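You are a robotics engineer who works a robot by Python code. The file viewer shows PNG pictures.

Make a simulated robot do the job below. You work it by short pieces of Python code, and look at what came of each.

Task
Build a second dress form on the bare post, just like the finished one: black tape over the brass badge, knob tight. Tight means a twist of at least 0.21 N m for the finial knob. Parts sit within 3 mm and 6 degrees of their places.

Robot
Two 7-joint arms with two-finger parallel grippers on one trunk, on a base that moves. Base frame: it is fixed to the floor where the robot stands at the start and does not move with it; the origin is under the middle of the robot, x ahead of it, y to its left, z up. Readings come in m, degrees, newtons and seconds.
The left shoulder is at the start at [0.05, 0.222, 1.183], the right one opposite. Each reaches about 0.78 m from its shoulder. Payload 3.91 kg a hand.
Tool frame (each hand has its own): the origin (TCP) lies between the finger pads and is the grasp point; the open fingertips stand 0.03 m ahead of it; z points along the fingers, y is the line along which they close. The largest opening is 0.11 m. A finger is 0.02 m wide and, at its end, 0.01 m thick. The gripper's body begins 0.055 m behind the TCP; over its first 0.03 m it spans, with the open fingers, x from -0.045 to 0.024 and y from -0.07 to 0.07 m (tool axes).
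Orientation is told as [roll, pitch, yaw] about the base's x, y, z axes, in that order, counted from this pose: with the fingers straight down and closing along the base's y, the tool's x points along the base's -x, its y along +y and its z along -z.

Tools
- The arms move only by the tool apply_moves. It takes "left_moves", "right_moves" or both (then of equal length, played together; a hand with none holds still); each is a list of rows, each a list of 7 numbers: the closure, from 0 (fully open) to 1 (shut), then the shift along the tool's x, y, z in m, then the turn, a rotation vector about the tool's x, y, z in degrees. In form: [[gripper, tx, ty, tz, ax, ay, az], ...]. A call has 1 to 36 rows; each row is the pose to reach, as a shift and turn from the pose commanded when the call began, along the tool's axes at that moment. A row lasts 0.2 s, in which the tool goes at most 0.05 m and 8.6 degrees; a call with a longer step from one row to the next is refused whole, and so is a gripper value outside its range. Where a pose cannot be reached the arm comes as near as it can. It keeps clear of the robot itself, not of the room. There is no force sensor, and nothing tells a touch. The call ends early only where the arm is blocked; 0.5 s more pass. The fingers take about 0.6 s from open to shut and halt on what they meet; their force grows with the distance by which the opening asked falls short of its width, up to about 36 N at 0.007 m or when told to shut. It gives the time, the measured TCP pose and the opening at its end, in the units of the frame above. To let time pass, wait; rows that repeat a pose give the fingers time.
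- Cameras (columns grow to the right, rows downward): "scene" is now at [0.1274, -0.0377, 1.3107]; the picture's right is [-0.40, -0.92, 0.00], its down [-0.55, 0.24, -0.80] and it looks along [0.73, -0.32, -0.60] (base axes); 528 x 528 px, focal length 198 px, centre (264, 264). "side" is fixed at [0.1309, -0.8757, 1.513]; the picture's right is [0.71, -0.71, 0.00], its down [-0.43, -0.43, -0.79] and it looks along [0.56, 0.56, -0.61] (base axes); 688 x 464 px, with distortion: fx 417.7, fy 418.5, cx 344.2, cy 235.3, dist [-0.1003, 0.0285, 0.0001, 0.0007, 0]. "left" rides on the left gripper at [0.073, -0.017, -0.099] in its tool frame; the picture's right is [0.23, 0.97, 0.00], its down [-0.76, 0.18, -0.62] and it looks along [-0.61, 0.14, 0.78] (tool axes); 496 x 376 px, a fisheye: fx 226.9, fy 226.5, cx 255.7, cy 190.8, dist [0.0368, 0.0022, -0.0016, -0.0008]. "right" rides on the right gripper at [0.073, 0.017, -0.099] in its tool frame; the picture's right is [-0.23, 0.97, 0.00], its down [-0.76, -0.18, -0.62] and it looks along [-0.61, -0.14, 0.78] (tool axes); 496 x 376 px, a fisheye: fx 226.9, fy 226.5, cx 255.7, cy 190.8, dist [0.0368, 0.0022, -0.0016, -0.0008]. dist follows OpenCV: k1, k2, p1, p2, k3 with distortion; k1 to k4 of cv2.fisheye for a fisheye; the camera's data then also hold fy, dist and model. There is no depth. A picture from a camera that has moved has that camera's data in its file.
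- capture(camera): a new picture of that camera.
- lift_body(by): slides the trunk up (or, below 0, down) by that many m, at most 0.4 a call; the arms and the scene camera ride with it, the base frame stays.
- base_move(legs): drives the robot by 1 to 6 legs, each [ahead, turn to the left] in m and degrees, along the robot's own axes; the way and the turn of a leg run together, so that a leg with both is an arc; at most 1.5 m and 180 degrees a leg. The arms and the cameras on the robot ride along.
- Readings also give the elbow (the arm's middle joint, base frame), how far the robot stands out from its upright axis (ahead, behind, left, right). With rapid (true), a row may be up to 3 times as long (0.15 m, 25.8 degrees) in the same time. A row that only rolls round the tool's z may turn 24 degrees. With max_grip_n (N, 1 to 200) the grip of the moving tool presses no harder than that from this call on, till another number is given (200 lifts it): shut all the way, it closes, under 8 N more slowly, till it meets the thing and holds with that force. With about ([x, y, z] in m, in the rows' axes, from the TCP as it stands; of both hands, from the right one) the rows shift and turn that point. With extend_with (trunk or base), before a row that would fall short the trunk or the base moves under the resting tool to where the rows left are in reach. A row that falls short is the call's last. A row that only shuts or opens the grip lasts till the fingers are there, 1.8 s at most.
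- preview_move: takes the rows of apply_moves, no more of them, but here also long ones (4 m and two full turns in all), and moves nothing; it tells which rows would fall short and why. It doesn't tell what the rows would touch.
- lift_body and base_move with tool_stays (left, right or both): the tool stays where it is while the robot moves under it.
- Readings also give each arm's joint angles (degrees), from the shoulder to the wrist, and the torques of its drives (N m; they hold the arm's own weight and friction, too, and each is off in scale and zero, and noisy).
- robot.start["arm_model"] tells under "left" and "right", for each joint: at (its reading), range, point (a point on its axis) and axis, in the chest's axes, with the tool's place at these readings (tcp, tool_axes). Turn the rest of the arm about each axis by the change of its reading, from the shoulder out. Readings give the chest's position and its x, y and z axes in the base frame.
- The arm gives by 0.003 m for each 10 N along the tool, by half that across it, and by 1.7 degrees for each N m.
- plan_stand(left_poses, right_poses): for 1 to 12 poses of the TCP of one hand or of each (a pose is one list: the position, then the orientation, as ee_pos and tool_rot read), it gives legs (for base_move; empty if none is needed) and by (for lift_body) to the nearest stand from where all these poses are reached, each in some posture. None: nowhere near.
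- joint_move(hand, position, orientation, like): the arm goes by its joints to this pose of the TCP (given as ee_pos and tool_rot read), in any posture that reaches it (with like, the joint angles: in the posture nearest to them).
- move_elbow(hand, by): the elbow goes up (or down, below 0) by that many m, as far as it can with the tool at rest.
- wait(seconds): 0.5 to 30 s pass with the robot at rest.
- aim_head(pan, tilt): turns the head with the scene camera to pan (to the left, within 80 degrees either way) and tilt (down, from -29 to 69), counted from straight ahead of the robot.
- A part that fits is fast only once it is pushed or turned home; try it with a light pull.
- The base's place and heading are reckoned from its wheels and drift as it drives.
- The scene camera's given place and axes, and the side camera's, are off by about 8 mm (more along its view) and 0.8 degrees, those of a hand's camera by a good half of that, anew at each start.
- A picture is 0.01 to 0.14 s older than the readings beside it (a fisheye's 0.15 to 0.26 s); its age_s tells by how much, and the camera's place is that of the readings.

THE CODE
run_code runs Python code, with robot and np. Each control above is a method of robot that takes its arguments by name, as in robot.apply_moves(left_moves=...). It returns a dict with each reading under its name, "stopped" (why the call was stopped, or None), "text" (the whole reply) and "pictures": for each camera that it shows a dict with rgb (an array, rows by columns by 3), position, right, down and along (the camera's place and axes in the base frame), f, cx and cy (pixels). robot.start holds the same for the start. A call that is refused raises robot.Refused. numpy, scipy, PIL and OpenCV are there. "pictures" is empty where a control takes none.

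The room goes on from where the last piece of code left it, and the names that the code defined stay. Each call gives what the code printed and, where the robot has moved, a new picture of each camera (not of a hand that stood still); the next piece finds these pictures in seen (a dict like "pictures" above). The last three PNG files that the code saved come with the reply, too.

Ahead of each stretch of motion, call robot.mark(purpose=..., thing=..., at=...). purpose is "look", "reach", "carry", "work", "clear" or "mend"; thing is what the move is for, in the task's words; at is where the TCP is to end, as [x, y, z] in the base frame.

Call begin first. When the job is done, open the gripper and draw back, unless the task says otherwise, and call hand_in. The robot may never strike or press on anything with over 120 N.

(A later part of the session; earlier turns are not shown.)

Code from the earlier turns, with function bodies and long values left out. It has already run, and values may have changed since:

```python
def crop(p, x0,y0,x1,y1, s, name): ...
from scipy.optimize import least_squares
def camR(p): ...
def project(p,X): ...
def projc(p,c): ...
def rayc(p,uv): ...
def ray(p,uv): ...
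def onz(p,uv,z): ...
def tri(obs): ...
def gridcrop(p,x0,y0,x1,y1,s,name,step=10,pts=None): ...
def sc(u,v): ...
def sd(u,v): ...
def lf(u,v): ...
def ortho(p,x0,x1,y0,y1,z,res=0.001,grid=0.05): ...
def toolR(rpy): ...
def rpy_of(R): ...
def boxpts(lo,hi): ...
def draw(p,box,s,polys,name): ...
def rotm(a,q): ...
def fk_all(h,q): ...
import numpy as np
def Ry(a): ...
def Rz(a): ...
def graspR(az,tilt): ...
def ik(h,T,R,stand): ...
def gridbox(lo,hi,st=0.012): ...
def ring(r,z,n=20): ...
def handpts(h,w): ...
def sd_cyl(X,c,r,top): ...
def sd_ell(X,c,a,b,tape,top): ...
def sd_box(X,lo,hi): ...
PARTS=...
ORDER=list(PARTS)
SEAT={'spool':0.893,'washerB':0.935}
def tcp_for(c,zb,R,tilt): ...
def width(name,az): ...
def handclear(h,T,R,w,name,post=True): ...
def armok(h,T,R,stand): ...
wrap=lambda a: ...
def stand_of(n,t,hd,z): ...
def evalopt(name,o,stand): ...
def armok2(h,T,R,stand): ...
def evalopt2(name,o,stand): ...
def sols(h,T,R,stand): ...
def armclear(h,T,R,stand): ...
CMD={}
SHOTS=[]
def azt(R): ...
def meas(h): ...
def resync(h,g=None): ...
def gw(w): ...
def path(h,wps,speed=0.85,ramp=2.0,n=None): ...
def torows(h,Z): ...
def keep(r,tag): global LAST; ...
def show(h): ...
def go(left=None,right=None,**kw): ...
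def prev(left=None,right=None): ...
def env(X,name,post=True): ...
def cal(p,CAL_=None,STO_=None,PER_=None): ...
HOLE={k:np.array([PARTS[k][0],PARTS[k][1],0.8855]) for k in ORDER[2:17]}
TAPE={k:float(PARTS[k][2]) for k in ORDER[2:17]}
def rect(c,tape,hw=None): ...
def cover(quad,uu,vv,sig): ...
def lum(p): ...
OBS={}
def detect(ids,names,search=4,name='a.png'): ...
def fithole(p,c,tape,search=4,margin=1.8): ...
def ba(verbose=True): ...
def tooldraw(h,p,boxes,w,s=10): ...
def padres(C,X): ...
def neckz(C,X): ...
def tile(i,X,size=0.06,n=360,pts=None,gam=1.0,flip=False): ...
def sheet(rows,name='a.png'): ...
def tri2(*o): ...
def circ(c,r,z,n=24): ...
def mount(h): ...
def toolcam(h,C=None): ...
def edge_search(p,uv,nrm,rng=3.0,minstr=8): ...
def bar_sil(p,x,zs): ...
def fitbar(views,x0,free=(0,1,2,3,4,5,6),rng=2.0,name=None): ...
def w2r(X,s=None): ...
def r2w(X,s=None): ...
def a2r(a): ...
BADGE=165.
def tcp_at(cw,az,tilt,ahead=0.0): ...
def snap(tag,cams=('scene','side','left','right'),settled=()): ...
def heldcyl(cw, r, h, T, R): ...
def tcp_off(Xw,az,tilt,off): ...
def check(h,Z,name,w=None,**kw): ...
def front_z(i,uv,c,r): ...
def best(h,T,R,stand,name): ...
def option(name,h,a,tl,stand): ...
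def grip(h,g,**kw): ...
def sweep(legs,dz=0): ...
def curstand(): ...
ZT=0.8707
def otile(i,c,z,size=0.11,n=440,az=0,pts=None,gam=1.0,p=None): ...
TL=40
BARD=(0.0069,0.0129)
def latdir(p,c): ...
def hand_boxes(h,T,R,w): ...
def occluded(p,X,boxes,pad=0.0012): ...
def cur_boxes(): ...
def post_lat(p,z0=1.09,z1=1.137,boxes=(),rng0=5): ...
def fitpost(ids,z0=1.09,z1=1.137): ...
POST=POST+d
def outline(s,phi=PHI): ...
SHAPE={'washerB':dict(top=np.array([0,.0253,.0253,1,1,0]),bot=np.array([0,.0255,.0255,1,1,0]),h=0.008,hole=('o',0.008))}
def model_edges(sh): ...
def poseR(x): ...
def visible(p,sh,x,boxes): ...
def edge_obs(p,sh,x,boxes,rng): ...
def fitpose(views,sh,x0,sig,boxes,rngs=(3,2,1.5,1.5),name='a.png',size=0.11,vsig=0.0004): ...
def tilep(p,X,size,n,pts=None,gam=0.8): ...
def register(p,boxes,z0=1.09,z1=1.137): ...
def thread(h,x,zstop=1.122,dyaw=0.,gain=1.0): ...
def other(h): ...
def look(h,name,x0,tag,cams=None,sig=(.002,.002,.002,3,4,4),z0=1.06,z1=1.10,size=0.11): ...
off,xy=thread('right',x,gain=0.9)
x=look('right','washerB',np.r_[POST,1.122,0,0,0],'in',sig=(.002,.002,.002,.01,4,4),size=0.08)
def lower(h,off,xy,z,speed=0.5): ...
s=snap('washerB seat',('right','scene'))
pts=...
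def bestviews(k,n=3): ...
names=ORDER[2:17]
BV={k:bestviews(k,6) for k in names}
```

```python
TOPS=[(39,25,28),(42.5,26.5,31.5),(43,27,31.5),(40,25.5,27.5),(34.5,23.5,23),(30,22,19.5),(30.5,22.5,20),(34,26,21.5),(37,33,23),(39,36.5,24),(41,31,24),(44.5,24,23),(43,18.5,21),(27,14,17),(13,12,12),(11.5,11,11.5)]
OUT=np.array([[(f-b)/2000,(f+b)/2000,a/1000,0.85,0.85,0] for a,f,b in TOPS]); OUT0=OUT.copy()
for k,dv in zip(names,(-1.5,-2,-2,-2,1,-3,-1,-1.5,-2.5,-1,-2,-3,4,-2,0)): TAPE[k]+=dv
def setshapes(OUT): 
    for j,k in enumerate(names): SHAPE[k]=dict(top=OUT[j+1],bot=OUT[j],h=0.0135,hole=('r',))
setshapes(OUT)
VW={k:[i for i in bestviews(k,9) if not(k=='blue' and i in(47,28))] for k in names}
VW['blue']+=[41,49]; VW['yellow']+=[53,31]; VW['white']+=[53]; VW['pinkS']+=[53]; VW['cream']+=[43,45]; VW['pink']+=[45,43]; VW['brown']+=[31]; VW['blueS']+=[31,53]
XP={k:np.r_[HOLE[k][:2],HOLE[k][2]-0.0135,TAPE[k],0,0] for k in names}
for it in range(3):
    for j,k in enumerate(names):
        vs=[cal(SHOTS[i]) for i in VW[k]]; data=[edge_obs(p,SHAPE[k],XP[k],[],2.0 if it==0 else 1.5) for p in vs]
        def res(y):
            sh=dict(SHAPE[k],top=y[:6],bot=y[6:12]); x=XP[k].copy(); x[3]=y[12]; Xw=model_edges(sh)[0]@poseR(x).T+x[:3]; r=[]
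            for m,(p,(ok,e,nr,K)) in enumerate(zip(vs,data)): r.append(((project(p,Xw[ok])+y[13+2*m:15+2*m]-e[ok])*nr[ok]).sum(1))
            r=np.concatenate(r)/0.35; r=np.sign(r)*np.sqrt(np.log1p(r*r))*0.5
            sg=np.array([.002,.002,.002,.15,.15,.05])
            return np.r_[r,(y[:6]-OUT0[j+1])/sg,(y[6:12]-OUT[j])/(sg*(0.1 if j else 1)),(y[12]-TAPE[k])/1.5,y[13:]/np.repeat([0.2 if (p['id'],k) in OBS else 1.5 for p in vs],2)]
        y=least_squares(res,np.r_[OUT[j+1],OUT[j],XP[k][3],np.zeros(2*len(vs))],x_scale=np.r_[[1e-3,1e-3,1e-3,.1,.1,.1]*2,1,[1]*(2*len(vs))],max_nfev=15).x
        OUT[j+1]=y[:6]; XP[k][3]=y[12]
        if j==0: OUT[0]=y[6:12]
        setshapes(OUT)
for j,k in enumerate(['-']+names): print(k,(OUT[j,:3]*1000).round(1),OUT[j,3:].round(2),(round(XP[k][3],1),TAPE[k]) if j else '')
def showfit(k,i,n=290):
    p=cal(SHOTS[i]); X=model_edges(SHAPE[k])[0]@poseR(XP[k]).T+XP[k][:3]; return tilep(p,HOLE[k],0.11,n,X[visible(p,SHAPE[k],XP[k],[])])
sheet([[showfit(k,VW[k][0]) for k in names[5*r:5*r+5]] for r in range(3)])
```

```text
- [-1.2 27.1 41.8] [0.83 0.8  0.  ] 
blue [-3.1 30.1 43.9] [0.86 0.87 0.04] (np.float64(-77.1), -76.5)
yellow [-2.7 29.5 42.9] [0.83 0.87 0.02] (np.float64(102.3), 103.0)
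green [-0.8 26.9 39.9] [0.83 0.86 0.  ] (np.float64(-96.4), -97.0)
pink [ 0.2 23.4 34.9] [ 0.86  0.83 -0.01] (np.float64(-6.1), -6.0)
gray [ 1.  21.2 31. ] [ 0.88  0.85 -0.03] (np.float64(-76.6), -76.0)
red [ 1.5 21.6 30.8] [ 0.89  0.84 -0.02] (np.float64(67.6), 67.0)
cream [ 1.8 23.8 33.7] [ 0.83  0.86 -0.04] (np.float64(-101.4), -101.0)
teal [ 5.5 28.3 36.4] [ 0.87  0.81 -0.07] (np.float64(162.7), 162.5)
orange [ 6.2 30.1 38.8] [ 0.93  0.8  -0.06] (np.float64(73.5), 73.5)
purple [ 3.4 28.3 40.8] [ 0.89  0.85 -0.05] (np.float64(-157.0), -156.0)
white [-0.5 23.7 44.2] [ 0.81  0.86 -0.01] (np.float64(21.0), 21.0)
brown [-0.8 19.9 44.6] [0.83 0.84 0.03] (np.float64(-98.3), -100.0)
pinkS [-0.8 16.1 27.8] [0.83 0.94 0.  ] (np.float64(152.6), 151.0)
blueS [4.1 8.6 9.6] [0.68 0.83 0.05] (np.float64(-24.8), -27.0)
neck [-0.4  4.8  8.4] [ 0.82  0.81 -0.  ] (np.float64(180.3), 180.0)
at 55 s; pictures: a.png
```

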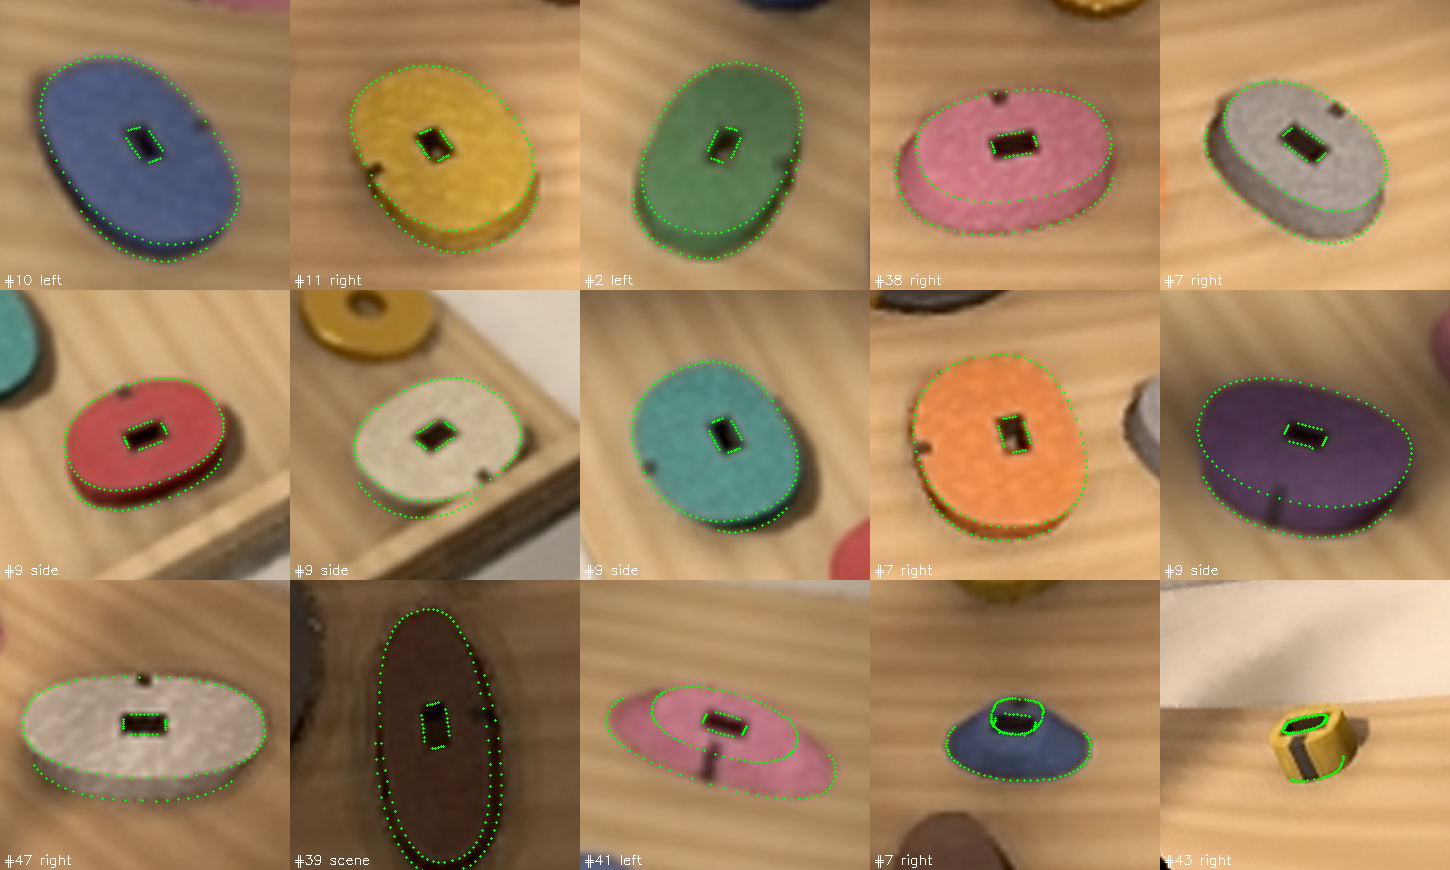

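```python
OUT[14]=[0,.012,.0128,.9,.9,0]; OUT[15]=[0,.0113,.0117,.9,.9,0]; setshapes(OUT)
for k in names: TAPE[k]=float(XP[k][3]); PARTS[k]=(HOLE[k][0],HOLE[k][1],TAPE[k])+PARTS[k][3:]
b_,e_=tri2((7,(183,72)),(6,(102,76)),(4,(276,267.3))); print(b_,e_)
REF=tri2((0,sc(773,89)),(3,sd(548,126)),(2,lf(22,930)),(6,(56.5,176)),(38,(250.3,182.3)),(42,(332,81)))[0][:2]; print(REF)
REFYAW=np.degrees(np.arctan2(*(b_[:2]-REF)[::-1])); print(REFYAW)
def sd_slice(X,c,yaw,s,z0,z1):
    t=np.radians(yaw); dx=X[...,0]-c[0]; dy=X[...,1]-c[1]; u=dx*np.cos(t)+dy*np.sin(t)-s[0]; v=-dx*np.sin(t)+dy*np.cos(t)
    k=(np.abs(u/s[1])**2.35+np.abs(v/s[2])**2.35)**(1/2.35); d=np.hypot(u,v)*(1-1/np.maximum(k,1e-6)); e=np.maximum(X[...,2]-z1,z0-X[...,2])
    return np.where((d>0)&(e>0),np.hypot(d,e),np.maximum(d,e))
def hull(j):
    a,b=OUT[j],OUT[j+1]; f=max(a[0]+a[1],b[0]+b[1]); r=min(a[0]-a[1],b[0]-b[1]); return ((f+r)/2,(f-r)/2,max(a[2],b[2]))
DONE={'spool','washerB'}
def env(X,name,post=True):
    d={}; d['post']=np.minimum(sd_slice(X,POST,BADGE,(0,.004,.0072),0.8,1.143),sd_cyl(X,POST,0.003,1.1655)); d['pbase']=np.minimum(sd_cyl(X,POST,0.057,0.885),sd_cyl(X,POST,0.026,0.942))
    js=[j for j,k in enumerate(names) if k in DONE and k!=name]
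    if js: d['stack']=np.min([sd_slice(X,POST,BADGE,hull(j),0.942+j*.0135,0.9555+j*.0135) for j in js],0)
    d['ref']=np.min([sd_slice(X,REF,REFYAW,hull(j),0.942+j*.0135,0.9555+j*.0135) for j in range(15)]+[sd_cyl(X,REF,0.013,1.195),sd_cyl(X,REF,0.057,0.888),sd_cyl(X,REF,0.026,0.942)],0)
    d['hot']=np.minimum(sd_box(X,[0.61,-1.2,0.8],[1.0,-0.55,0.92]),sd_box(X,[0.70,-1.2,0.8],[1.0,-0.555,1.35]))
    d['rim']=np.minimum(sd_box(X,[0.46,-0.54,0.8],[0.87,-0.525,0.885]),sd_box(X,[0.46,0.305,0.8],[0.87,0.32,0.885]))
    d['towel']=sd_box(X,[0.60,0.33,1.045],[1.1,0.6,2.0])
    for k in ORDER:
        if k in DONE or k==name: continue
        x,y,tp,a,b,t=PARTS[k]
        d[k]=sd_slice(X,(x,y),tp,hull(names.index(k)),0.8,ZT+t) if k in names else sd_cyl(X,(x,y),a/2,ZT+t)
    return d
def grasp(name,azw,tilt,lift=0.0013,ahead=0.):
    """TCP and width for a slice lying at XP[name], heading azw in the world"""
    x=XP[name]; sh=SHAPE[name]; ph=np.linspace(0,2*np.pi,720); O=np.vstack([outline(sh['top'],ph),outline(sh['bot'],ph)]); O=np.c_[O,0*O[:,0]]@Rz(np.radians(x[3]))[0].T
    a=np.radians(azw); e1=np.array([np.cos(a),np.sin(a),0]); e2=np.array([-np.sin(a),np.cos(a),0]); v=O@e2; u=O@e1
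    u0=(u[v>v.max()-0.0004].mean()+u[v<v.min()+0.0004].mean())/2; c=x[:3]+e1*u0+e2*(v.max()+v.min())/2
    return tcp_at([c[0],c[1],ZT+lift],a2r(azw),tilt,ahead),np.ptp(v),u0
def heldpts(name,x,T,R):
    X=model_edges(SHAPE[name])[0][:144:3]@poseR(x).T+x[:3]; return (w2r(X)-T)@R
for name,h,da in (('blue','left',90),('yellow','right',-90),('yellow','right',-100),('yellow','left',180),('green','left',90)):
    az=wrap(TAPE[name]+da); T,w,u0=grasp(name,az,40); print(name,h,round(az,1),round(w,4),round(u0,4)); check(h,[np.r_[T,az,40,gw(w+0.012)]],name,psis=(40,55,70,85,100))
```

```text
[ 0.6159 -0.3005  0.878 ] [array([1.4, 0.2]), array([ 0. , -0.1]), array([0.8, 0. ])]
[ 0.6443 -0.3498]
119.96512157856344
blue left 12.9 0.0601 -0.0
 0 [0.71  0.076 0.901]   12 40 rim 7 pbase 28 tab 1 | q4 102 mg [32 34 36 40 36] arm [38 38 38 38 38]
yellow right 12.3 0.0601 0.0
 0 [ 0.712 -0.199  0.901]   12 40 blueS 33 ref 43 tab 1 | q4 105 mg [38 38 38 38 37] arm [41 30 19  9  4]
yellow right 2.3 0.0622 0.0018
 0 [ 0.713 -0.197  0.901]    2 40 blueS 31 brown 42 tab 1 | q4 104 mg [37 39 39 39 36] arm [53 39 25 12  9]
yellow left -77.7 0.0878 0.0015
 0 [ 0.721 -0.184  0.901]  -77 40 white 32 washerS 39 tab 1 | q4 62 mg [23 27 29 29 28] arm [ 3 12 18 22 23]
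green left -6.4 0.0589 -0.0
 0 [0.588 0.076 0.901]   -6 40 pbase 16 rim 40 tab 1 | q4 128 mg [15 15 15 15 15] arm [ 48  86 112 112 112]
at 55 s; pictures: none, as the robot has not moved
```

```python
for azp in (-15,-25):
  for z in (1.18,1.1,1.0,0.9555):
    check('left',[np.r_[tcp_at([*POST,z],azp,40),azp,40,gw(0.088)]],'yellow',psis=(60,80,100,120,140))
print()
azb=wrap(TAPE['blue']+90); Tg,wb_,_=grasp('blue',azb,TL); Rg=graspR(azb,TL); Tp=Tg-0.04*Rg[:,2]+[0,0,0.02]
ZL=path('left',[([0.635,0.088,1.10],0,38,gw(0.085)),(Tp,azb,TL,gw(0.074))],ramp=2.5)
check('left',np.vstack([ZL,[np.r_[Tg,azb,TL,gw(0.074)]]]),'blue',psis=(70,85,100))
c=CMD['right']; CMD['right']['g']=gw(0.066)
ZR=path('right',[(c['T']-0.045*c['R'][:,2],55,40,gw(0.066)),([0.565,-0.15,1.10],60,38,gw(0.066)),([0.575,-0.19,1.19],65,38,gw(0.066))],n=len(ZL))
check('right',ZR,'blue',psis=(70,85,100)); prev(left=np.vstack([ZL,[np.r_[Tg,azb,TL,gw(0.074)]]]),right=ZR); CMD['right']['g']=1.0
```

```text
0 [ 0.573 -0.043  1.209]  -15 40 post 43 towel 177 tab 309 | q4 130 mg [-8  9 13 13 13] arm [ 81 104 133 166 180]
 0 [ 0.573 -0.043  1.129]  -15 40 post 33 pbase 158 tab 229 | q4 136 mg [0 8 8 8 8] arm [109 111 121 121 121]
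 0 [ 0.573 -0.043  1.029]  -15 40 post 9 pbase 60 tab 129 | q4 135 mg [9 9 9 9 9] arm [81 81 81 81 81]
 0 [ 0.573 -0.043  0.985]  -15 40 post 9 pbase 22 tab 84 | q4 132 mg [11 11 11 11  8] arm [80 80 80 80 80]
 0 [ 0.574 -0.041  1.209]  -25 40 post 43 towel 174 tab 309 | q4 131 mg [ 1 12 12 12 12] arm [ 96 119 143 170 180]
 0 [ 0.574 -0.041  1.129]  -25 40 post 33 pbase 158 tab 229 | q4 137 mg [7 7 7 7 7] arm [119 121 121 121 121]
 0 [ 0.574 -0.041  1.029]  -25 40 post 9 pbase 60 tab 129 | q4 136 mg [7 7 7 7 7] arm [81 81 81 81 81]
 0 [ 0.574 -0.041  0.985]  -25 40 post 9 pbase 22 tab 84 | q4 133 mg [10 10 10 10  5] arm [80 80 80 80 80]

 0 [0.601 0.1   1.242]  -21 36 towel 29 post 92 tab 341 | q4 127 mg [17 17 17] arm [121 121 121]
 1 [0.606 0.099 1.218]  -16 36 towel 29 post 83 tab 317 | q4 129 mg [14 14 14] arm [121 121 121]
 2 [0.615 0.095 1.178]  -10 36 towel 30 post 78 tab 277 | q4 132 mg [11 11 11] arm [121 122 122]
 3 [0.625 0.092 1.138]   -4 37 towel 32 post 75 tab 237 | q4 133 mg [10 10 10] arm [118 119 121]
 4 [0.635 0.088 1.099]    0 38 towel 34 post 67 tab 198 | q4 132 mg [12 12 12] arm [115 114 115]
 5 [0.647 0.084 1.06 ]    4 38 towel 36 post 58 tab 159 | q4 129 mg [15 15 15] arm [87 87 87]
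 6 [0.66  0.079 1.021]    7 39 towel 46 post 47 tab 120 | q4 124 mg [19 19 19] arm [64 64 64]
 7 [0.673 0.074 0.982]   11 39 post 42 towel 49 tab 82 | q4 118 mg [24 25 25] arm [46 46 46]
 8 [0.682 0.071 0.959]   12 39 post 37 pbase 50 tab 59 | q4 114 mg [26 29 29] arm [37 37 37]
 9 [0.685 0.07  0.952]   12 39 post 34 pbase 43 tab 51 | q4 113 mg [27 31 31] arm [35 35 35]
10 [0.71  0.076 0.901]   12 40 rim 6 pbase 28 tab 1 | q4 102 mg [36 40 36] arm [38 38 38]
 0 [ 0.573 -0.06   0.972]   55 40 pbase 5 post 11 tab 71 | q4 125 mg [18 18 18] arm [60 49 55]
 1 [ 0.562 -0.073  0.99 ]   55 40 pbase 22 post 26 tab 90 | q4 130 mg [13 13 13] arm [67 59 65]
 2 [ 0.561 -0.092  1.017]   55 39 post 31 pbase 50 tab 117 | q4 134 mg [9 9 9] arm [76 73 78]
 3 [ 0.562 -0.112  1.044]   56 39 post 38 pbase 79 tab 143 | q4 137 mg [7 7 7] arm [82 88 89]
 4 [ 0.563 -0.132  1.071]   58 38 post 51 pbase 109 tab 170 | q4 138 mg [6 6 6] arm [90 94 98]
 5 [ 0.565 -0.149  1.099]   59 38 post 66 ref 108 tab 198 | q4 138 mg [6 6 6] arm [ 94  99 106]
 6 [ 0.567 -0.165  1.129]   61 38 post 79 ref 93 tab 228 | q4 136 mg [7 7 7] arm [ 98 106 114]
 7 [ 0.571 -0.178  1.159]   63 38 ref 84 post 90 tab 258 | q4 134 mg [10 10 10] arm [106 118 124]
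 8 [ 0.574 -0.187  1.182]   64 38 ref 83 post 101 tab 281 | q4 131 mg [12 12 12] arm [116 129 133]
 9 [ 0.575 -0.19   1.19 ]   65 38 ref 83 post 105 tab 289 | q4 130 mg [13 13 13] arm [119 133 137]
11 rows: every row is in reach
at 55 s; pictures: scene, side
```

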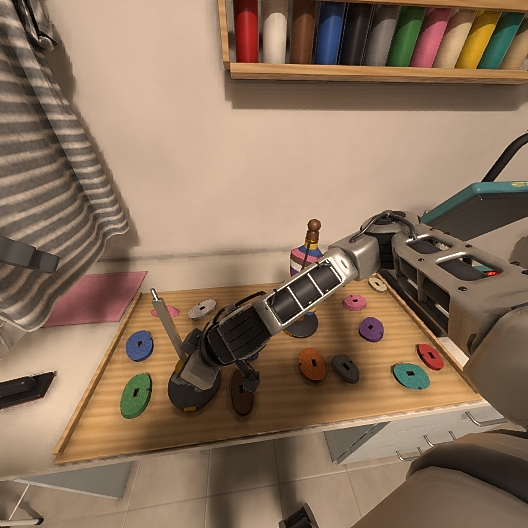

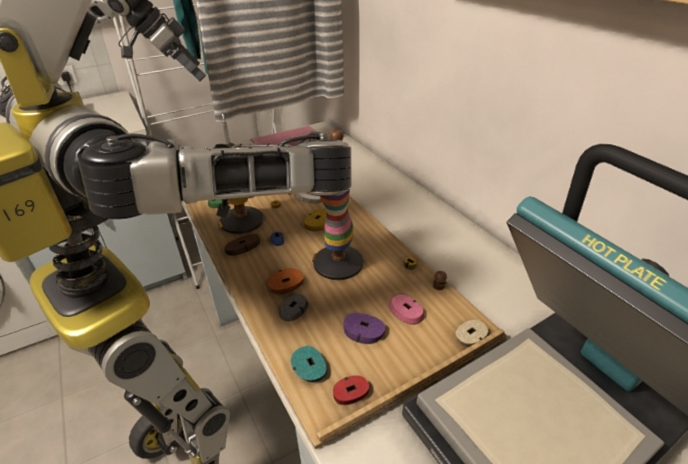

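```python
robot.mark(purpose='clear',thing='big brass washer',at=[0.575,-0.21,1.215])
grip('right',gw(0.068))
c=CMD['right']
ZL=path('left',[([0.635,0.082,1.10],0,38,gw(0.085)),(Tp,azb,TL,gw(0.074))],ramp=2.5)
ZR=path('right',[(c['T']-0.04*c['R'][:,2],55,40,gw(0.068)),([0.57,-0.15,1.10],60,38,gw(0.068)),([0.578,-0.21,1.215],65,38,gw(0.068))],n=len(ZL))
robot.mark(purpose='reach',thing='blue bottom slice',at=list(Tg))
r=go(left=ZL,right=ZR)
def prelook(h,name,extra=(),size=0.12):
    s=snap(name+' pre',(h,)+tuple(extra)); bx=cur_boxes()
    return fitpose([cal(p) for p in s.values()],SHAPE[name],XP[name],(.002,.002,.0003,2,.2,.2),bx,size=size),s
x,s=prelook('left','blue',('side',))
```

```text
right at [ 0.5764 -0.054   0.9672] az,tilt [54.8 40.1] err mm [-0.7  1.6  1.5] rot [ 0.21  0.13 -0.21] w 0.0676 q [82.4, 30.0, -108.8, 124.2, 35.5, -50.5, 62.2] elbow [0.5331, -0.4321, 1.19] chest [0.2084, -0.088, 1.2322]
left at [0.6841 0.0713 0.9532] az,tilt [12.8 40. ] err mm [-1.1  1.2  1.3] rot [-0.07 -0.02 -0.07] w 0.075 q [87.3, 35.0, -114.0, 113.5, 35.2, -74.3, 106.4] elbow [0.498, 0.302, 1.2123] chest [0.2083, -0.088, 1.2323]
right at [ 0.5787 -0.208   1.2153] az,tilt [64.8 38. ] err mm [0.7 2.  0.3] rot [-0.03 -0.07 -0.16] w 0.0676 q [121.1, 65.2, -94.6, 127.8, 113.8, -62.4, 1.8] elbow [0.3982, -0.5651, 1.3036] chest [0.2083, -0.088, 1.2323]
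left #55 TCP by camera data - cmd mm [-0.7  0.1  2.3] [-0.15 -0.01 -0.11]
fit-x0: mm [-0.3  0.7  0.1] deg [ 0.4 -0.   0. ] sd [0.7 0.7 0.3] [0.6 0.2 0.2] [(55, 106, 0.3), (56, 12, 0.79)]
at 58 s; pictures: scene, right, left, side, a.png
```

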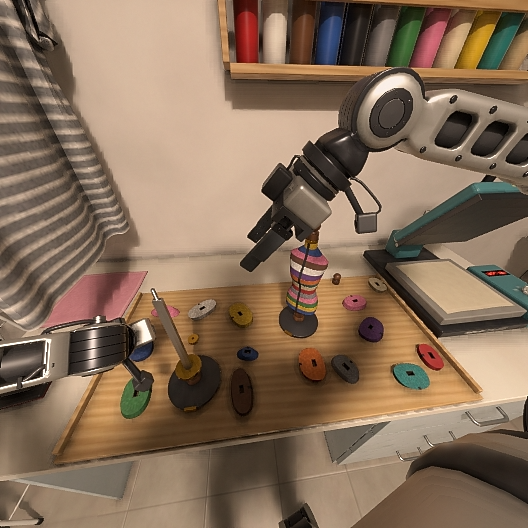

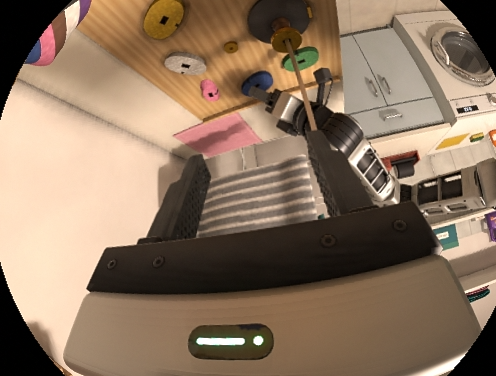

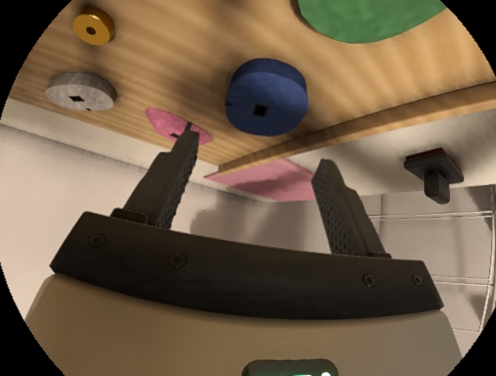

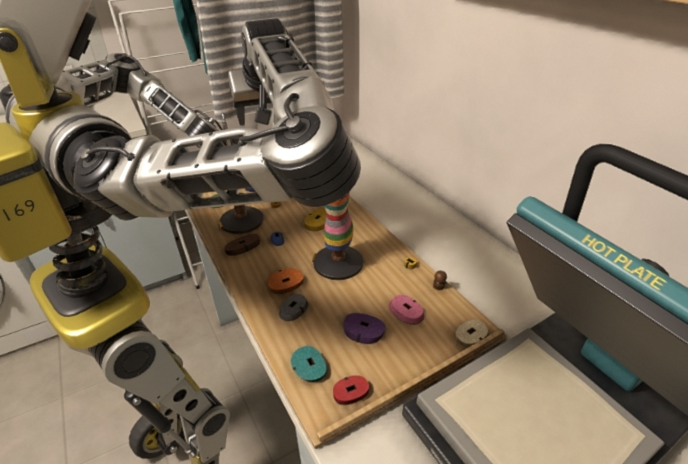

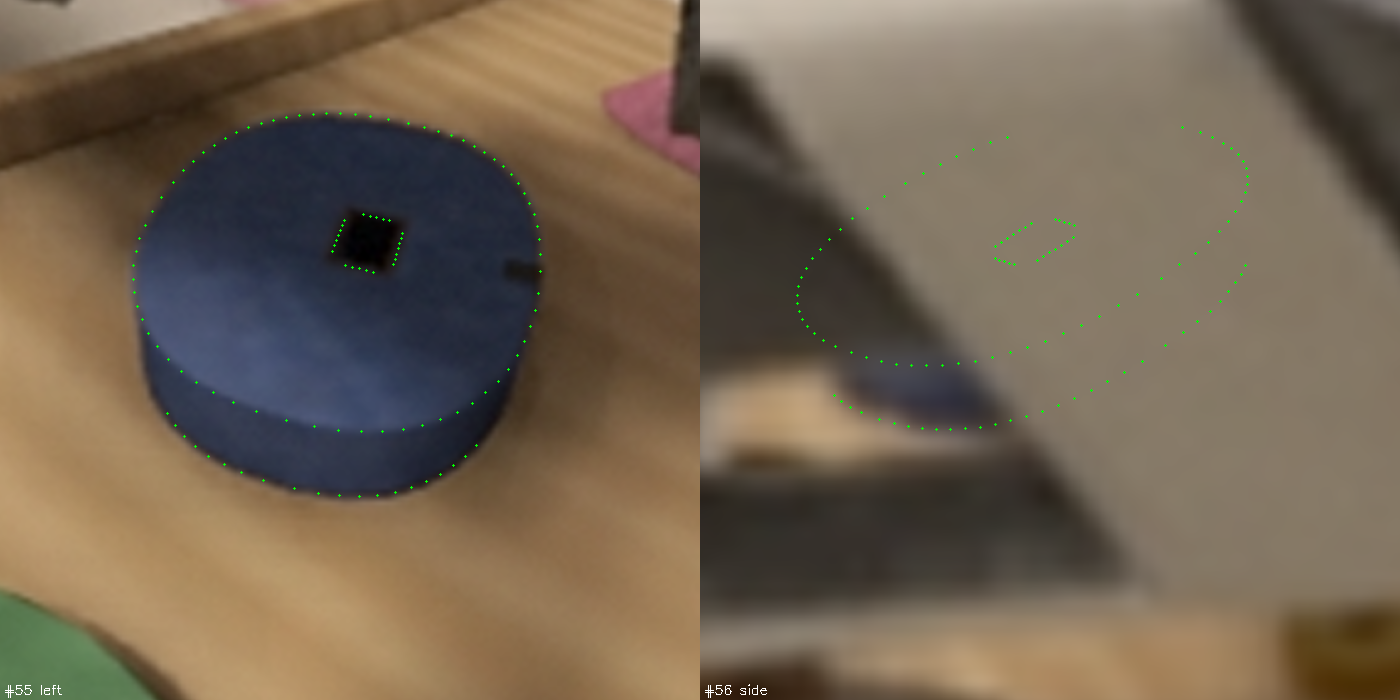

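```python
G={}
def take(h,name,x,azw,tilt=40,wopen=0.013,force=14,ahead=0.,lift=0.0013,mid=None):
    XP[name]=np.r_[XP[name][:2]+0.6*(x[:2]-XP[name][:2]),XP[name][2],XP[name][3]+0.6*(x[3]-XP[name][3]),0,0]
    T,w,_=grasp(name,azw,tilt,lift,ahead); az=CMD[h]['az']+wrap(a2r(azw)-CMD[h]['az']); R=graspR(az,tilt); g=gw(min(0.11,w+wopen))
    go(**{h:path(h,[(T-0.008*R[:,2]+[0,0,0.014] if mid is None else T+mid,az,tilt,g),(T,az,tilt,g)],speed=0.42)})
    grip(h,1.0,max_grip_n=force); c=CMD[h]
    G[h]=dict(name=name,w=w,off=c['R'].T@(w2r(XP[name][:3])-c['T']),dyaw=XP[name][3]-c['az'],held=heldpts(name,XP[name],c['T'],c['R']),tilt=tilt)
    print('expected width',round(w,4))
def above(h,azguess,z=1.180):
    g=G[h]; az=azguess+wrap(BADGE-g['dyaw']-azguess); return tcp_off([*POST,z],az,g['tilt'],g['off']),az
def plancarry(h,wps,azguess,psis=(70,85,100,120),every=1):
    g=G[h]; Ta,az=above(h,azguess); c=CMD[h]
    Z=path(h,list(wps)+[(Ta,az,g['tilt'],1)],ramp=3)
    Zd=[np.r_[above(h,azguess,z)[0],az,g['tilt'],1] for z in np.linspace(1.13,SEAT[g['name']]+0.001,4)]
    check(h,np.vstack([Z,Zd]),g['name'],held=g['held'],w=g['w'],psis=psis,every=every); prev(**{h:np.vstack([Z,Zd])}); return Z,Zd[-1][:3]
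take('left','blue',x,azb+0.2)
c=CMD['left']
Z,Tend=plancarry('left',[(c['T']+[-0.004,-0.003,0.05],11,40,1),([0.675,0.045,1.08],-20,38,1),([0.635,0.005,1.205],-65,38,1)],-105)
```

```text
left at [0.7087 0.0768 0.9008] az,tilt [13.2 40.1] err mm [-1.3  0.6 -0.4] rot [-0.05 -0.11  0.09] w 0.0731 q [81.2, 31.9, -115.7, 102.5, 30.6, -67.6, 106.7] elbow [0.5045, 0.2867, 1.186] chest [0.2085, -0.0887, 1.2338]
left at [0.7089 0.0768 0.901 ] az,tilt [13.2 40.1] err mm [-1.1  0.6 -0.2] rot [-0.13 -0.13  0.02] w 0.059 q [81.2, 31.9, -115.7, 102.5, 30.6, -67.6, 106.7] elbow [0.5045, 0.2867, 1.186] chest [0.2085, -0.0887, 1.2338]
expected width 0.0601
 0 [0.71  0.076 0.908]   13 40 rim 14 pbase 28 tab 7 held:rim 22 | q4 103 mg [36 40 36 16] arm [38 38 38 38]
 1 [0.708 0.075 0.928]   12 40 rim 25 pbase 31 tab 28 held:rim 29 | q4 106 mg [33 38 37 16] arm [38 38 38 38]
 2 [0.705 0.072 0.962]   10 39 post 41 towel 48 tab 61 held:rim 55 | q4 110 mg [31 34 34 17] arm [40 40 40 40]
 3 [0.698 0.066 0.999]    3 39 towel 46 post 48 tab 99 held:green 88 | q4 115 mg [29 29 29 18] arm [48 48 48 48]
 4 [0.691 0.06  1.026]   -3 38 post 47 towel 50 tab 126 held:towel 81 | q4 118 mg [26 26 26 18] arm [61 61 61 61]
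 5 [0.684 0.054 1.049]  -10 38 post 48 towel 54 tab 148 held:towel 84 | q4 120 mg [24 24 24 18] arm [73 73 73 73]
 6 [0.678 0.047 1.071]  -17 38 post 49 towel 58 tab 170 held:towel 91 | q4 121 mg [22 22 22 18] arm [79 77 77 79]
 7 [0.671 0.041 1.095]  -24 38 post 47 towel 59 tab 194 held:post 86 | q4 122 mg [22 22 22 17] arm [76 75 76 78]
 8 [0.665 0.035 1.121]  -31 38 post 48 towel 59 tab 220 held:post 78 | q4 121 mg [22 22 22 17] arm [73 73 74 76]
 9 [0.659 0.029 1.146]  -38 38 post 52 towel 58 tab 245 held:post 70 | q4 120 mg [23 23 23 17] arm [69 69 70 72]
10 [0.653 0.023 1.169]  -45 38 post 47 towel 59 tab 268 held:post 62 | q4 118 mg [25 25 25 18] arm [64 65 66 66]
11 [0.647 0.017 1.188]  -52 38 post 42 towel 60 tab 287 held:post 54 | q4 116 mg [27 27 27 18] arm [59 60 61 61]
12 [0.64  0.01  1.201]  -59 38 post 34 towel 56 tab 300 held:post 45 | q4 114 mg [30 30 30 18] arm [53 55 55 55]
13 [0.634 0.004 1.205]  -66 38 post 27 towel 51 tab 304 held:post 34 | q4 112 mg [31 31 31 19] arm [48 50 51 51]
14 [ 0.626 -0.003  1.207]  -73 38 post 21 towel 47 tab 306 held:post 23 | q4 110 mg [33 33 33 19] arm [44 45 47 47]
15 [ 0.619 -0.01   1.208]  -80 38 post 20 towel 44 tab 307 held:post 14 | q4 109 mg [35 35 35 16] arm [40 41 43 45]
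16 [ 0.611 -0.017  1.209]  -87 38 post 19 towel 42 tab 309 held:post 12 | q4 107 mg [34 36 33 12] arm [37 38 40 43]
17 [ 0.603 -0.024  1.21 ]  -94 39 post 21 towel 44 tab 309 held:post 16 | q4 105 mg [33 38 29  8] arm [35 36 38 42]
18 [ 0.597 -0.031  1.21 ] -100 39 post 24 towel 47 tab 310 held:post 22 | q4 104 mg [32 38 26  6] arm [33 35 38 42]
19 [ 0.592 -0.034  1.211] -103 39 post 27 towel 50 tab 310 held:post 25 | q4 103 mg [31 36 24  4] arm [32 34 37 43]
20 [ 0.591 -0.036  1.211] -104 39 post 28 towel 52 tab 310 held:post 27 | q4 103 mg [31 36 24  4] arm [32 34 37 43]
21 [ 0.591 -0.036  1.161] -104 40 post 22 towel 52 tab 260 held:post 21 | q4 106 mg [34 38 29  8] arm [33 33 35 41]
22 [ 0.591 -0.036  1.098] -104 40 post 10 towel 52 tab 198 held:post 21 | q4 108 mg [36 36 35 13] arm [35 33 34 38]
23 [ 0.591 -0.036  1.036] -104 40 post 5 towel 52 tab 135 held:post 21 | q4 107 mg [37 37 37 18] arm [37 34 33 35]
24 [ 0.591 -0.036  0.974] -104 40 pbase 2 post 5 tab 73 held:pbase 1 | q4 103 mg [40 40 40 18] arm [40 35 33 33]
25 rows: every row is in reach
at 61 s; pictures: scene, left, side
```

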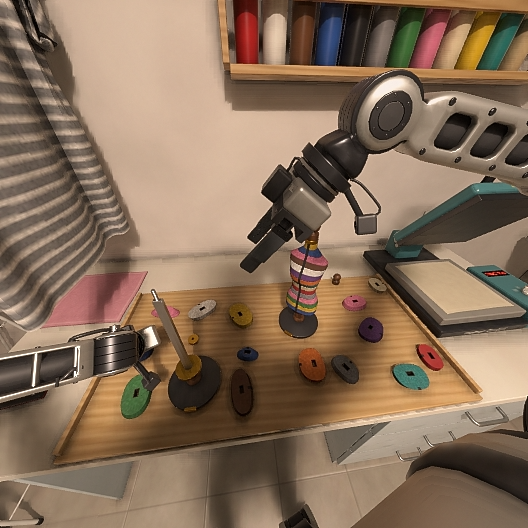

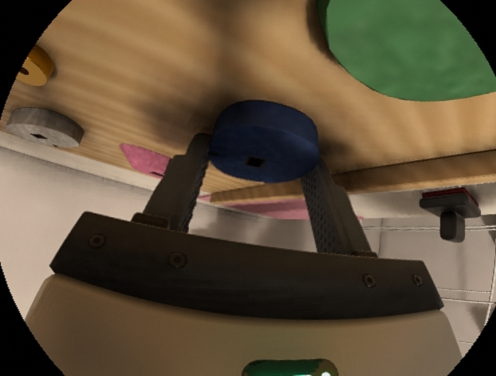

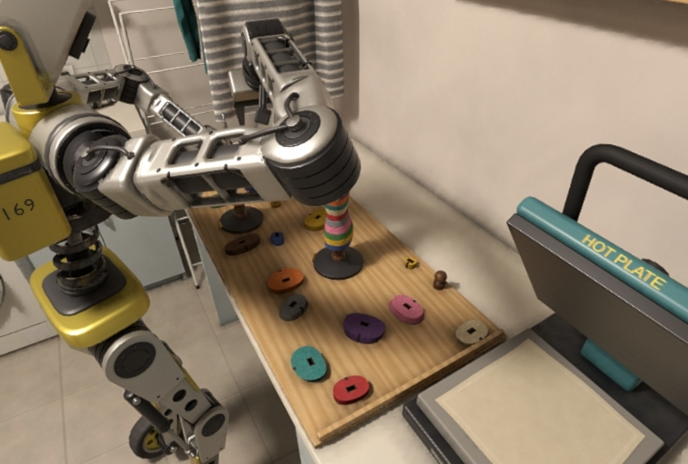

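```python
def carry(h,Z,Tend,thing,cams=None,size=0.11):
    robot.mark(purpose='carry',thing=thing,at=list(Tend)); go(**{h:Z})
    return look(h,G[h]['name'],np.r_[POST,1.180,BADGE,0,0],'above',cams,z0=1.09,z1=1.137,size=size)
x=carry('left',Z,Tend,'blue bottom slice')
u=np.array([np.cos(np.radians(BADGE)),np.sin(np.radians(BADGE)),0]); pts=np.vstack([circ(POST,0.0555,0.8805,36),[np.r_[POST,0.8805]+r_*u for r_ in (0.03,0.04,0.05,0.06,0.065)]])
sheet([[otile(i,POST,0.8805,0.14,480,az=BADGE,pts=pts,gam=0.7) for i in (53,31,37)]],'b.png')
```

```text
left at [ 0.5894 -0.0355  1.2113] az,tilt [-105.    40.1] err mm [-1.5  0.1  0.8] rot [-0.06  0.17 -0.06] w 0.0588 q [104.0, 40.7, -84.4, 103.3, 131.3, -72.1, -44.1] elbow [0.474, 0.3233, 1.2937] chest [0.2086, -0.0889, 1.2338]
left #57 TCP by camera data - cmd mm [ 1.8 -0.4  0.2] [-0.05  0.19 -0.12]
right #59 TCP by camera data - cmd mm [1.2 0.  0.3] [-0.06 -0.09 -0.17]
  #57 left post off by 0.4 mm (dir -9), width -0.8
  #58 scene post off by -0.5 mm (dir 106), width +0.6
  #59 right post off by 1.1 mm (dir 164), width +1.6
fit-x0: mm [ 1.9  0.9 -0.9] deg [-0.   0.7 -0. ] sd [0.2 0.3 0.4] [0.6 0.2 0.3] [(57, 90, 0.34), (58, 75, 0.18), (59, 26, 0.16)]
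at 65 s; pictures: scene, left, side, a.png, b.png
```

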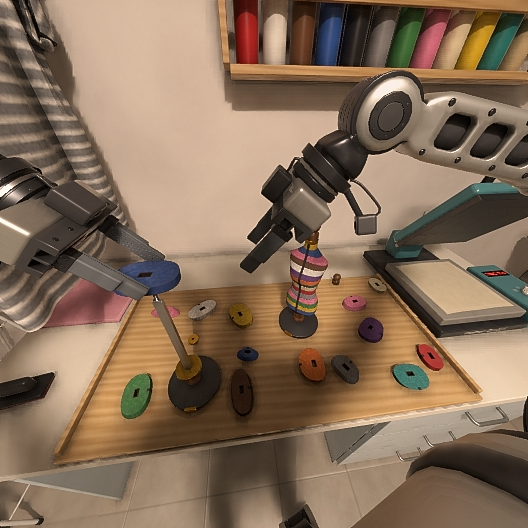

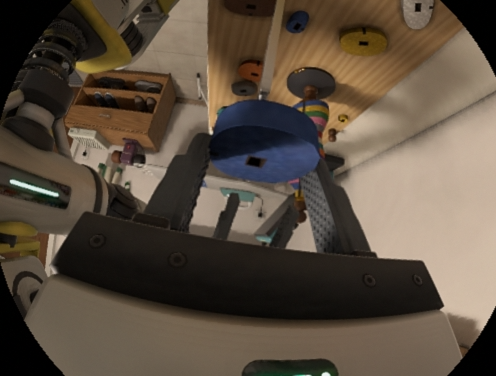

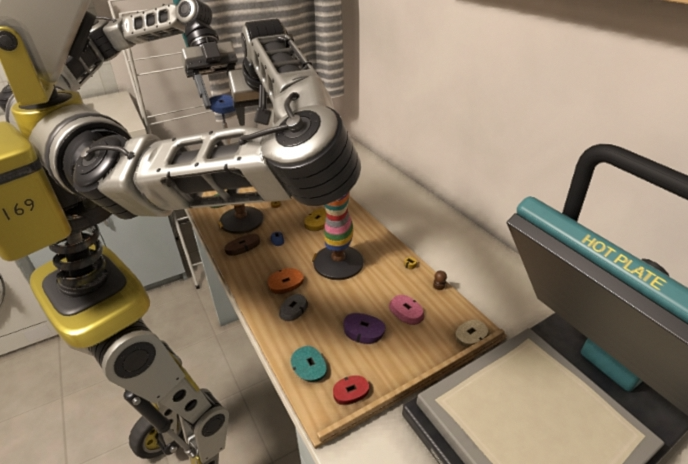

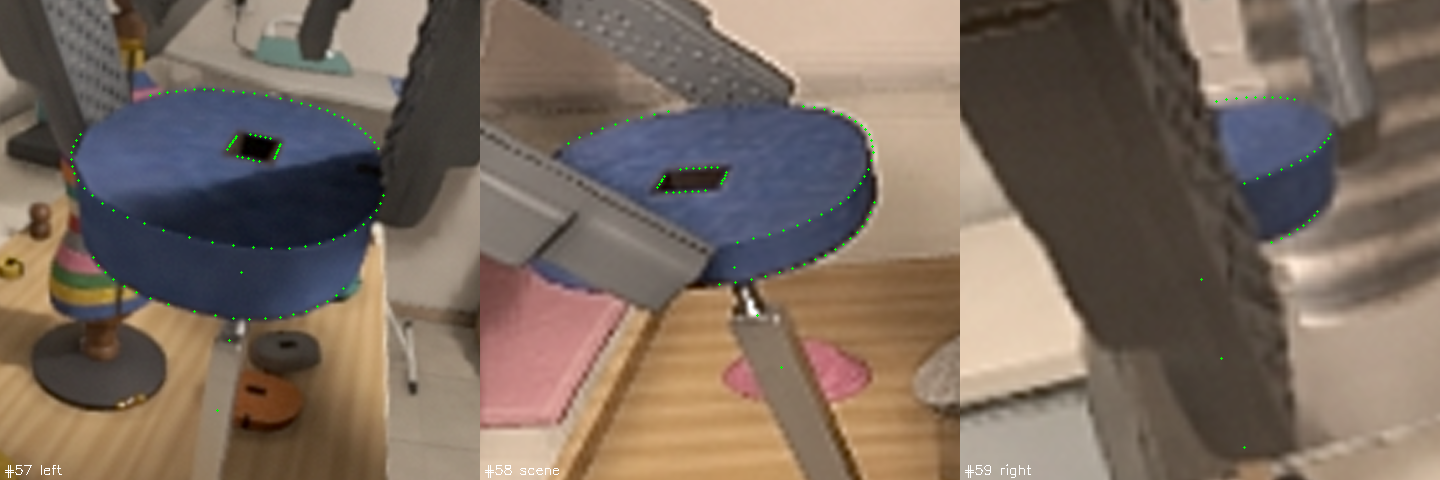

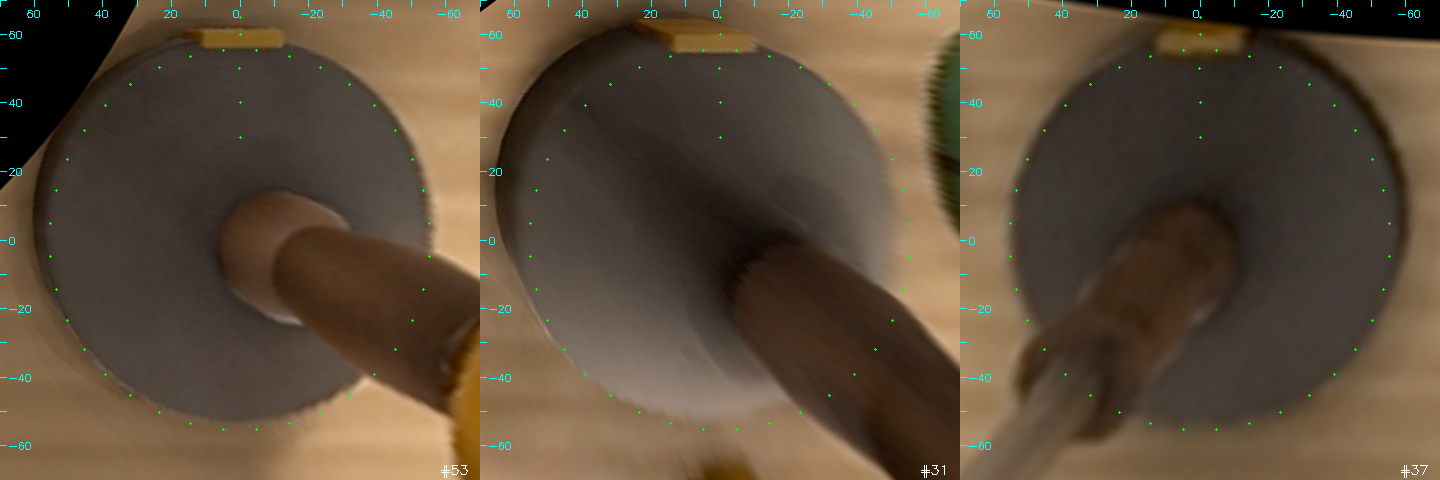

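```python
def barpts(p,z0=1.06,z1=1.14): return np.vstack([bar_sil(p,np.array([*POST,*BARD,BADGE,0,0]),np.linspace(z0,z1,17)),[[*POST,1.143],[*POST,1.15]]])
q=register(SHOTS[57],cur_boxes()); q2=register(SHOTS[58],cur_boxes())
sheet([[tilep(q,np.array([*POST,1.125]),0.05,700,barpts(q),1.3),tilep(q2,np.array([*POST,1.135]),0.05,700,barpts(q2),1.0)]])
```

```text
#57 left post off by 0.4 mm (dir -9), width -0.8
  #58 scene post off by -0.5 mm (dir 106), width +0.6
at 65 s; pictures: a.png
```

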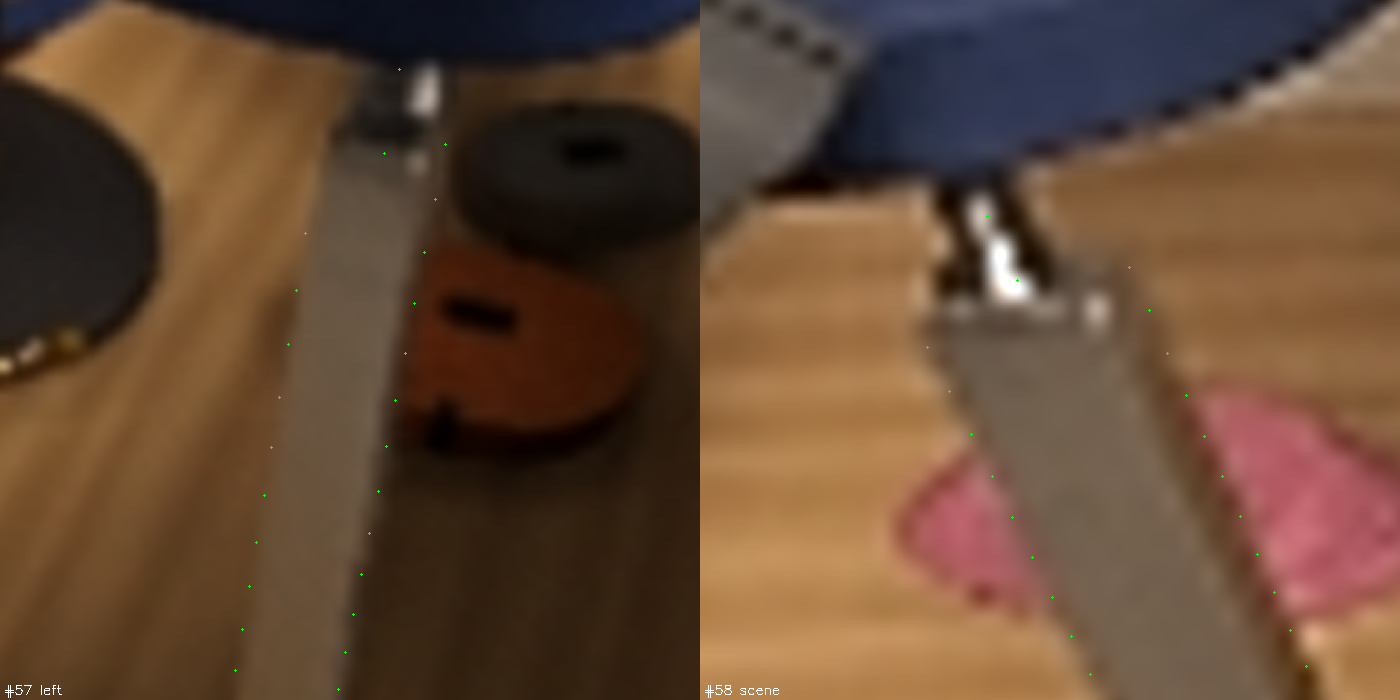

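```python
off,xy=thread('left',x)
x2=look('left','blue',np.r_[POST,1.122,BADGE,0,0],'in',('left','scene'))
```

```text
left at [ 0.5873 -0.0355  1.1537] az,tilt [-105.    40.1] err mm [-1.8  1.   0.3] rot [-0.08  0.1   0.01] w 0.0588 q [97.5, 42.2, -86.8, 107.4, 125.4, -66.7, -45.6] elbow [0.4779, 0.3241, 1.2699] chest [0.2085, -0.0887, 1.2338]
left #60 TCP by camera data - cmd mm [1.1 0.6 1.1] [-0.08  0.15 -0.04]
  #60 left post off by -0.3 mm (dir -8), width -1.0
  #61 scene post off by -0.4 mm (dir 106), width +0.7
fit-x0: mm [-0.6 -0.6  0.7] deg [ 0.4  0.4 -0.3] sd [0.2 0.4 0.5] [0.6 0.2 0.3] [(60, 85, 0.31), (61, 70, 0.23)]
at 67 s; pictures: scene, left, side, a.png
```

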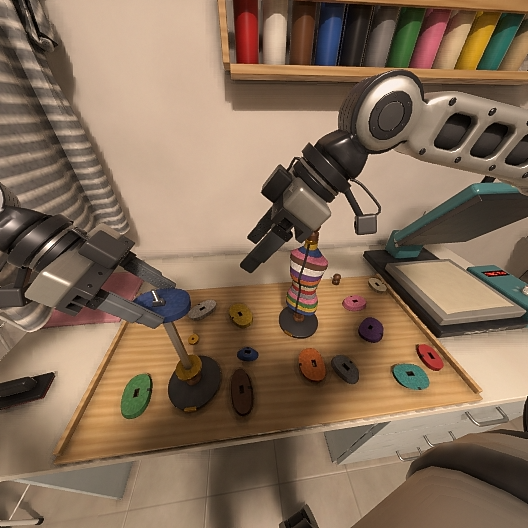

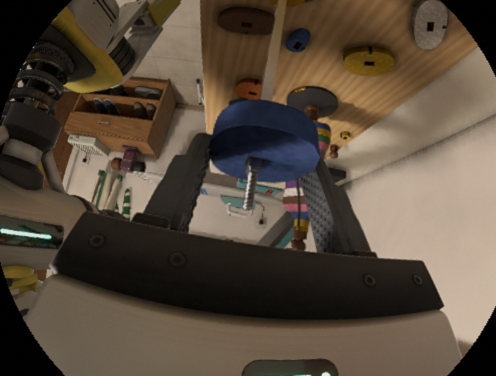

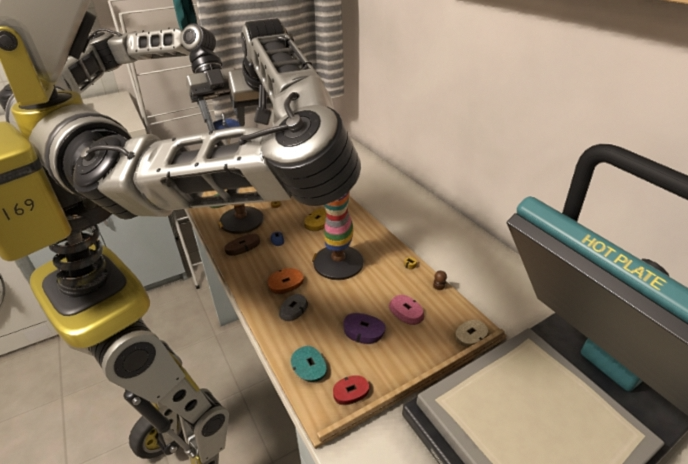

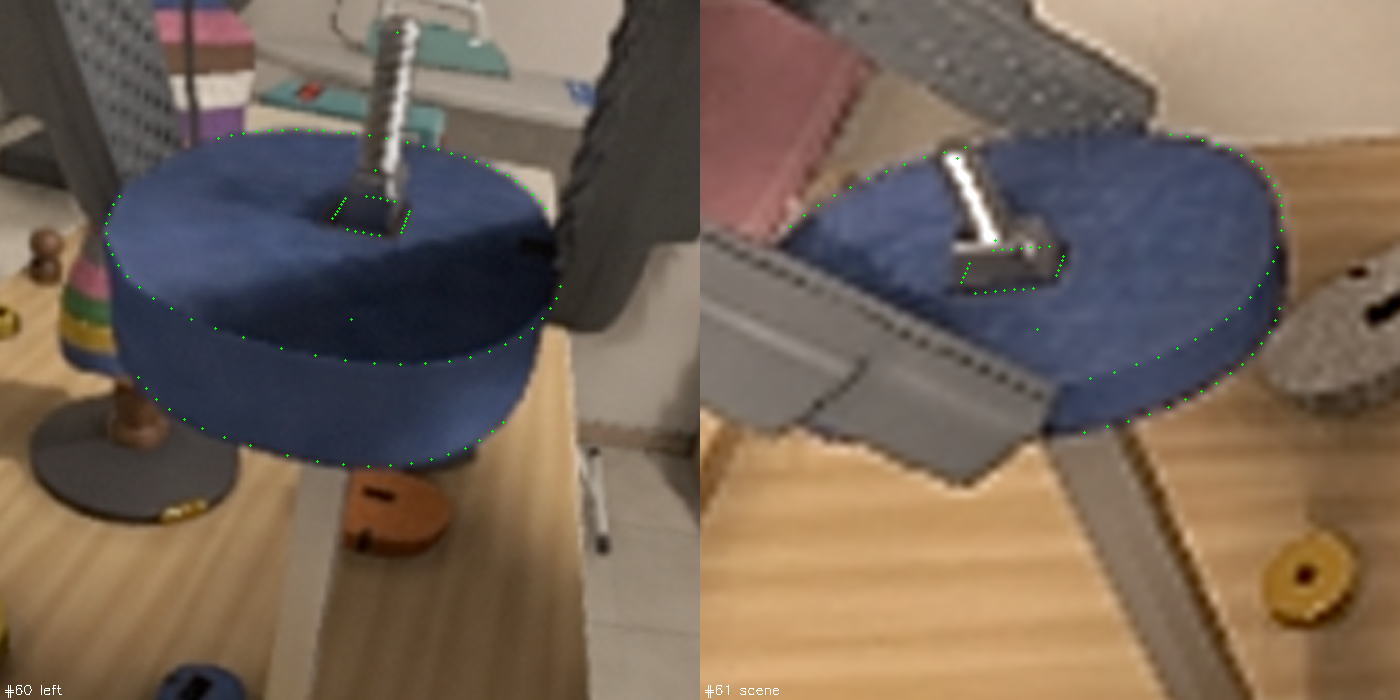

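```python
def seat(h,off,xy,x2,extra=0.0004,cams=None):
    name=G[h]['name']; lower(h,off,xy+0.4*(POST-x2[:2]),SEAT[name]+extra)
    s=snap(name+' seat',cams or (h,'scene')); bx=cur_boxes()
    return fitpose([cal(p) for p in s.values()],SHAPE[name],np.r_[POST,SEAT[name],BADGE,0,0],(.002,.002,.002,3,4,4),bx,size=0.14)
x3=seat('left',off,xy,x2)
```

```text
left at [ 0.5877 -0.0358  0.9732] az,tilt [-105.    40.1] err mm [-1.6  0.4 -0.6] rot [-0.08  0.1   0.01] w 0.0588 q [79.6, 40.9, -98.4, 104.5, 111.9, -50.6, -57.0] elbow [0.4748, 0.3252, 1.1866] chest [0.2094, -0.0886, 1.2311]
left #62 TCP by camera data - cmd mm [-0.3  0.4 -0.4] [0.   0.07 0.03]
fit-x0: mm [-1.6  0.2  0.6] deg [-0.   0.7  0.6] sd [0.6 0.6 0.6] [0.7 0.2 0.5] [(62, 71, 0.26), (63, 45, 0.21)]
at 70 s; pictures: scene, left, side, a.png
```

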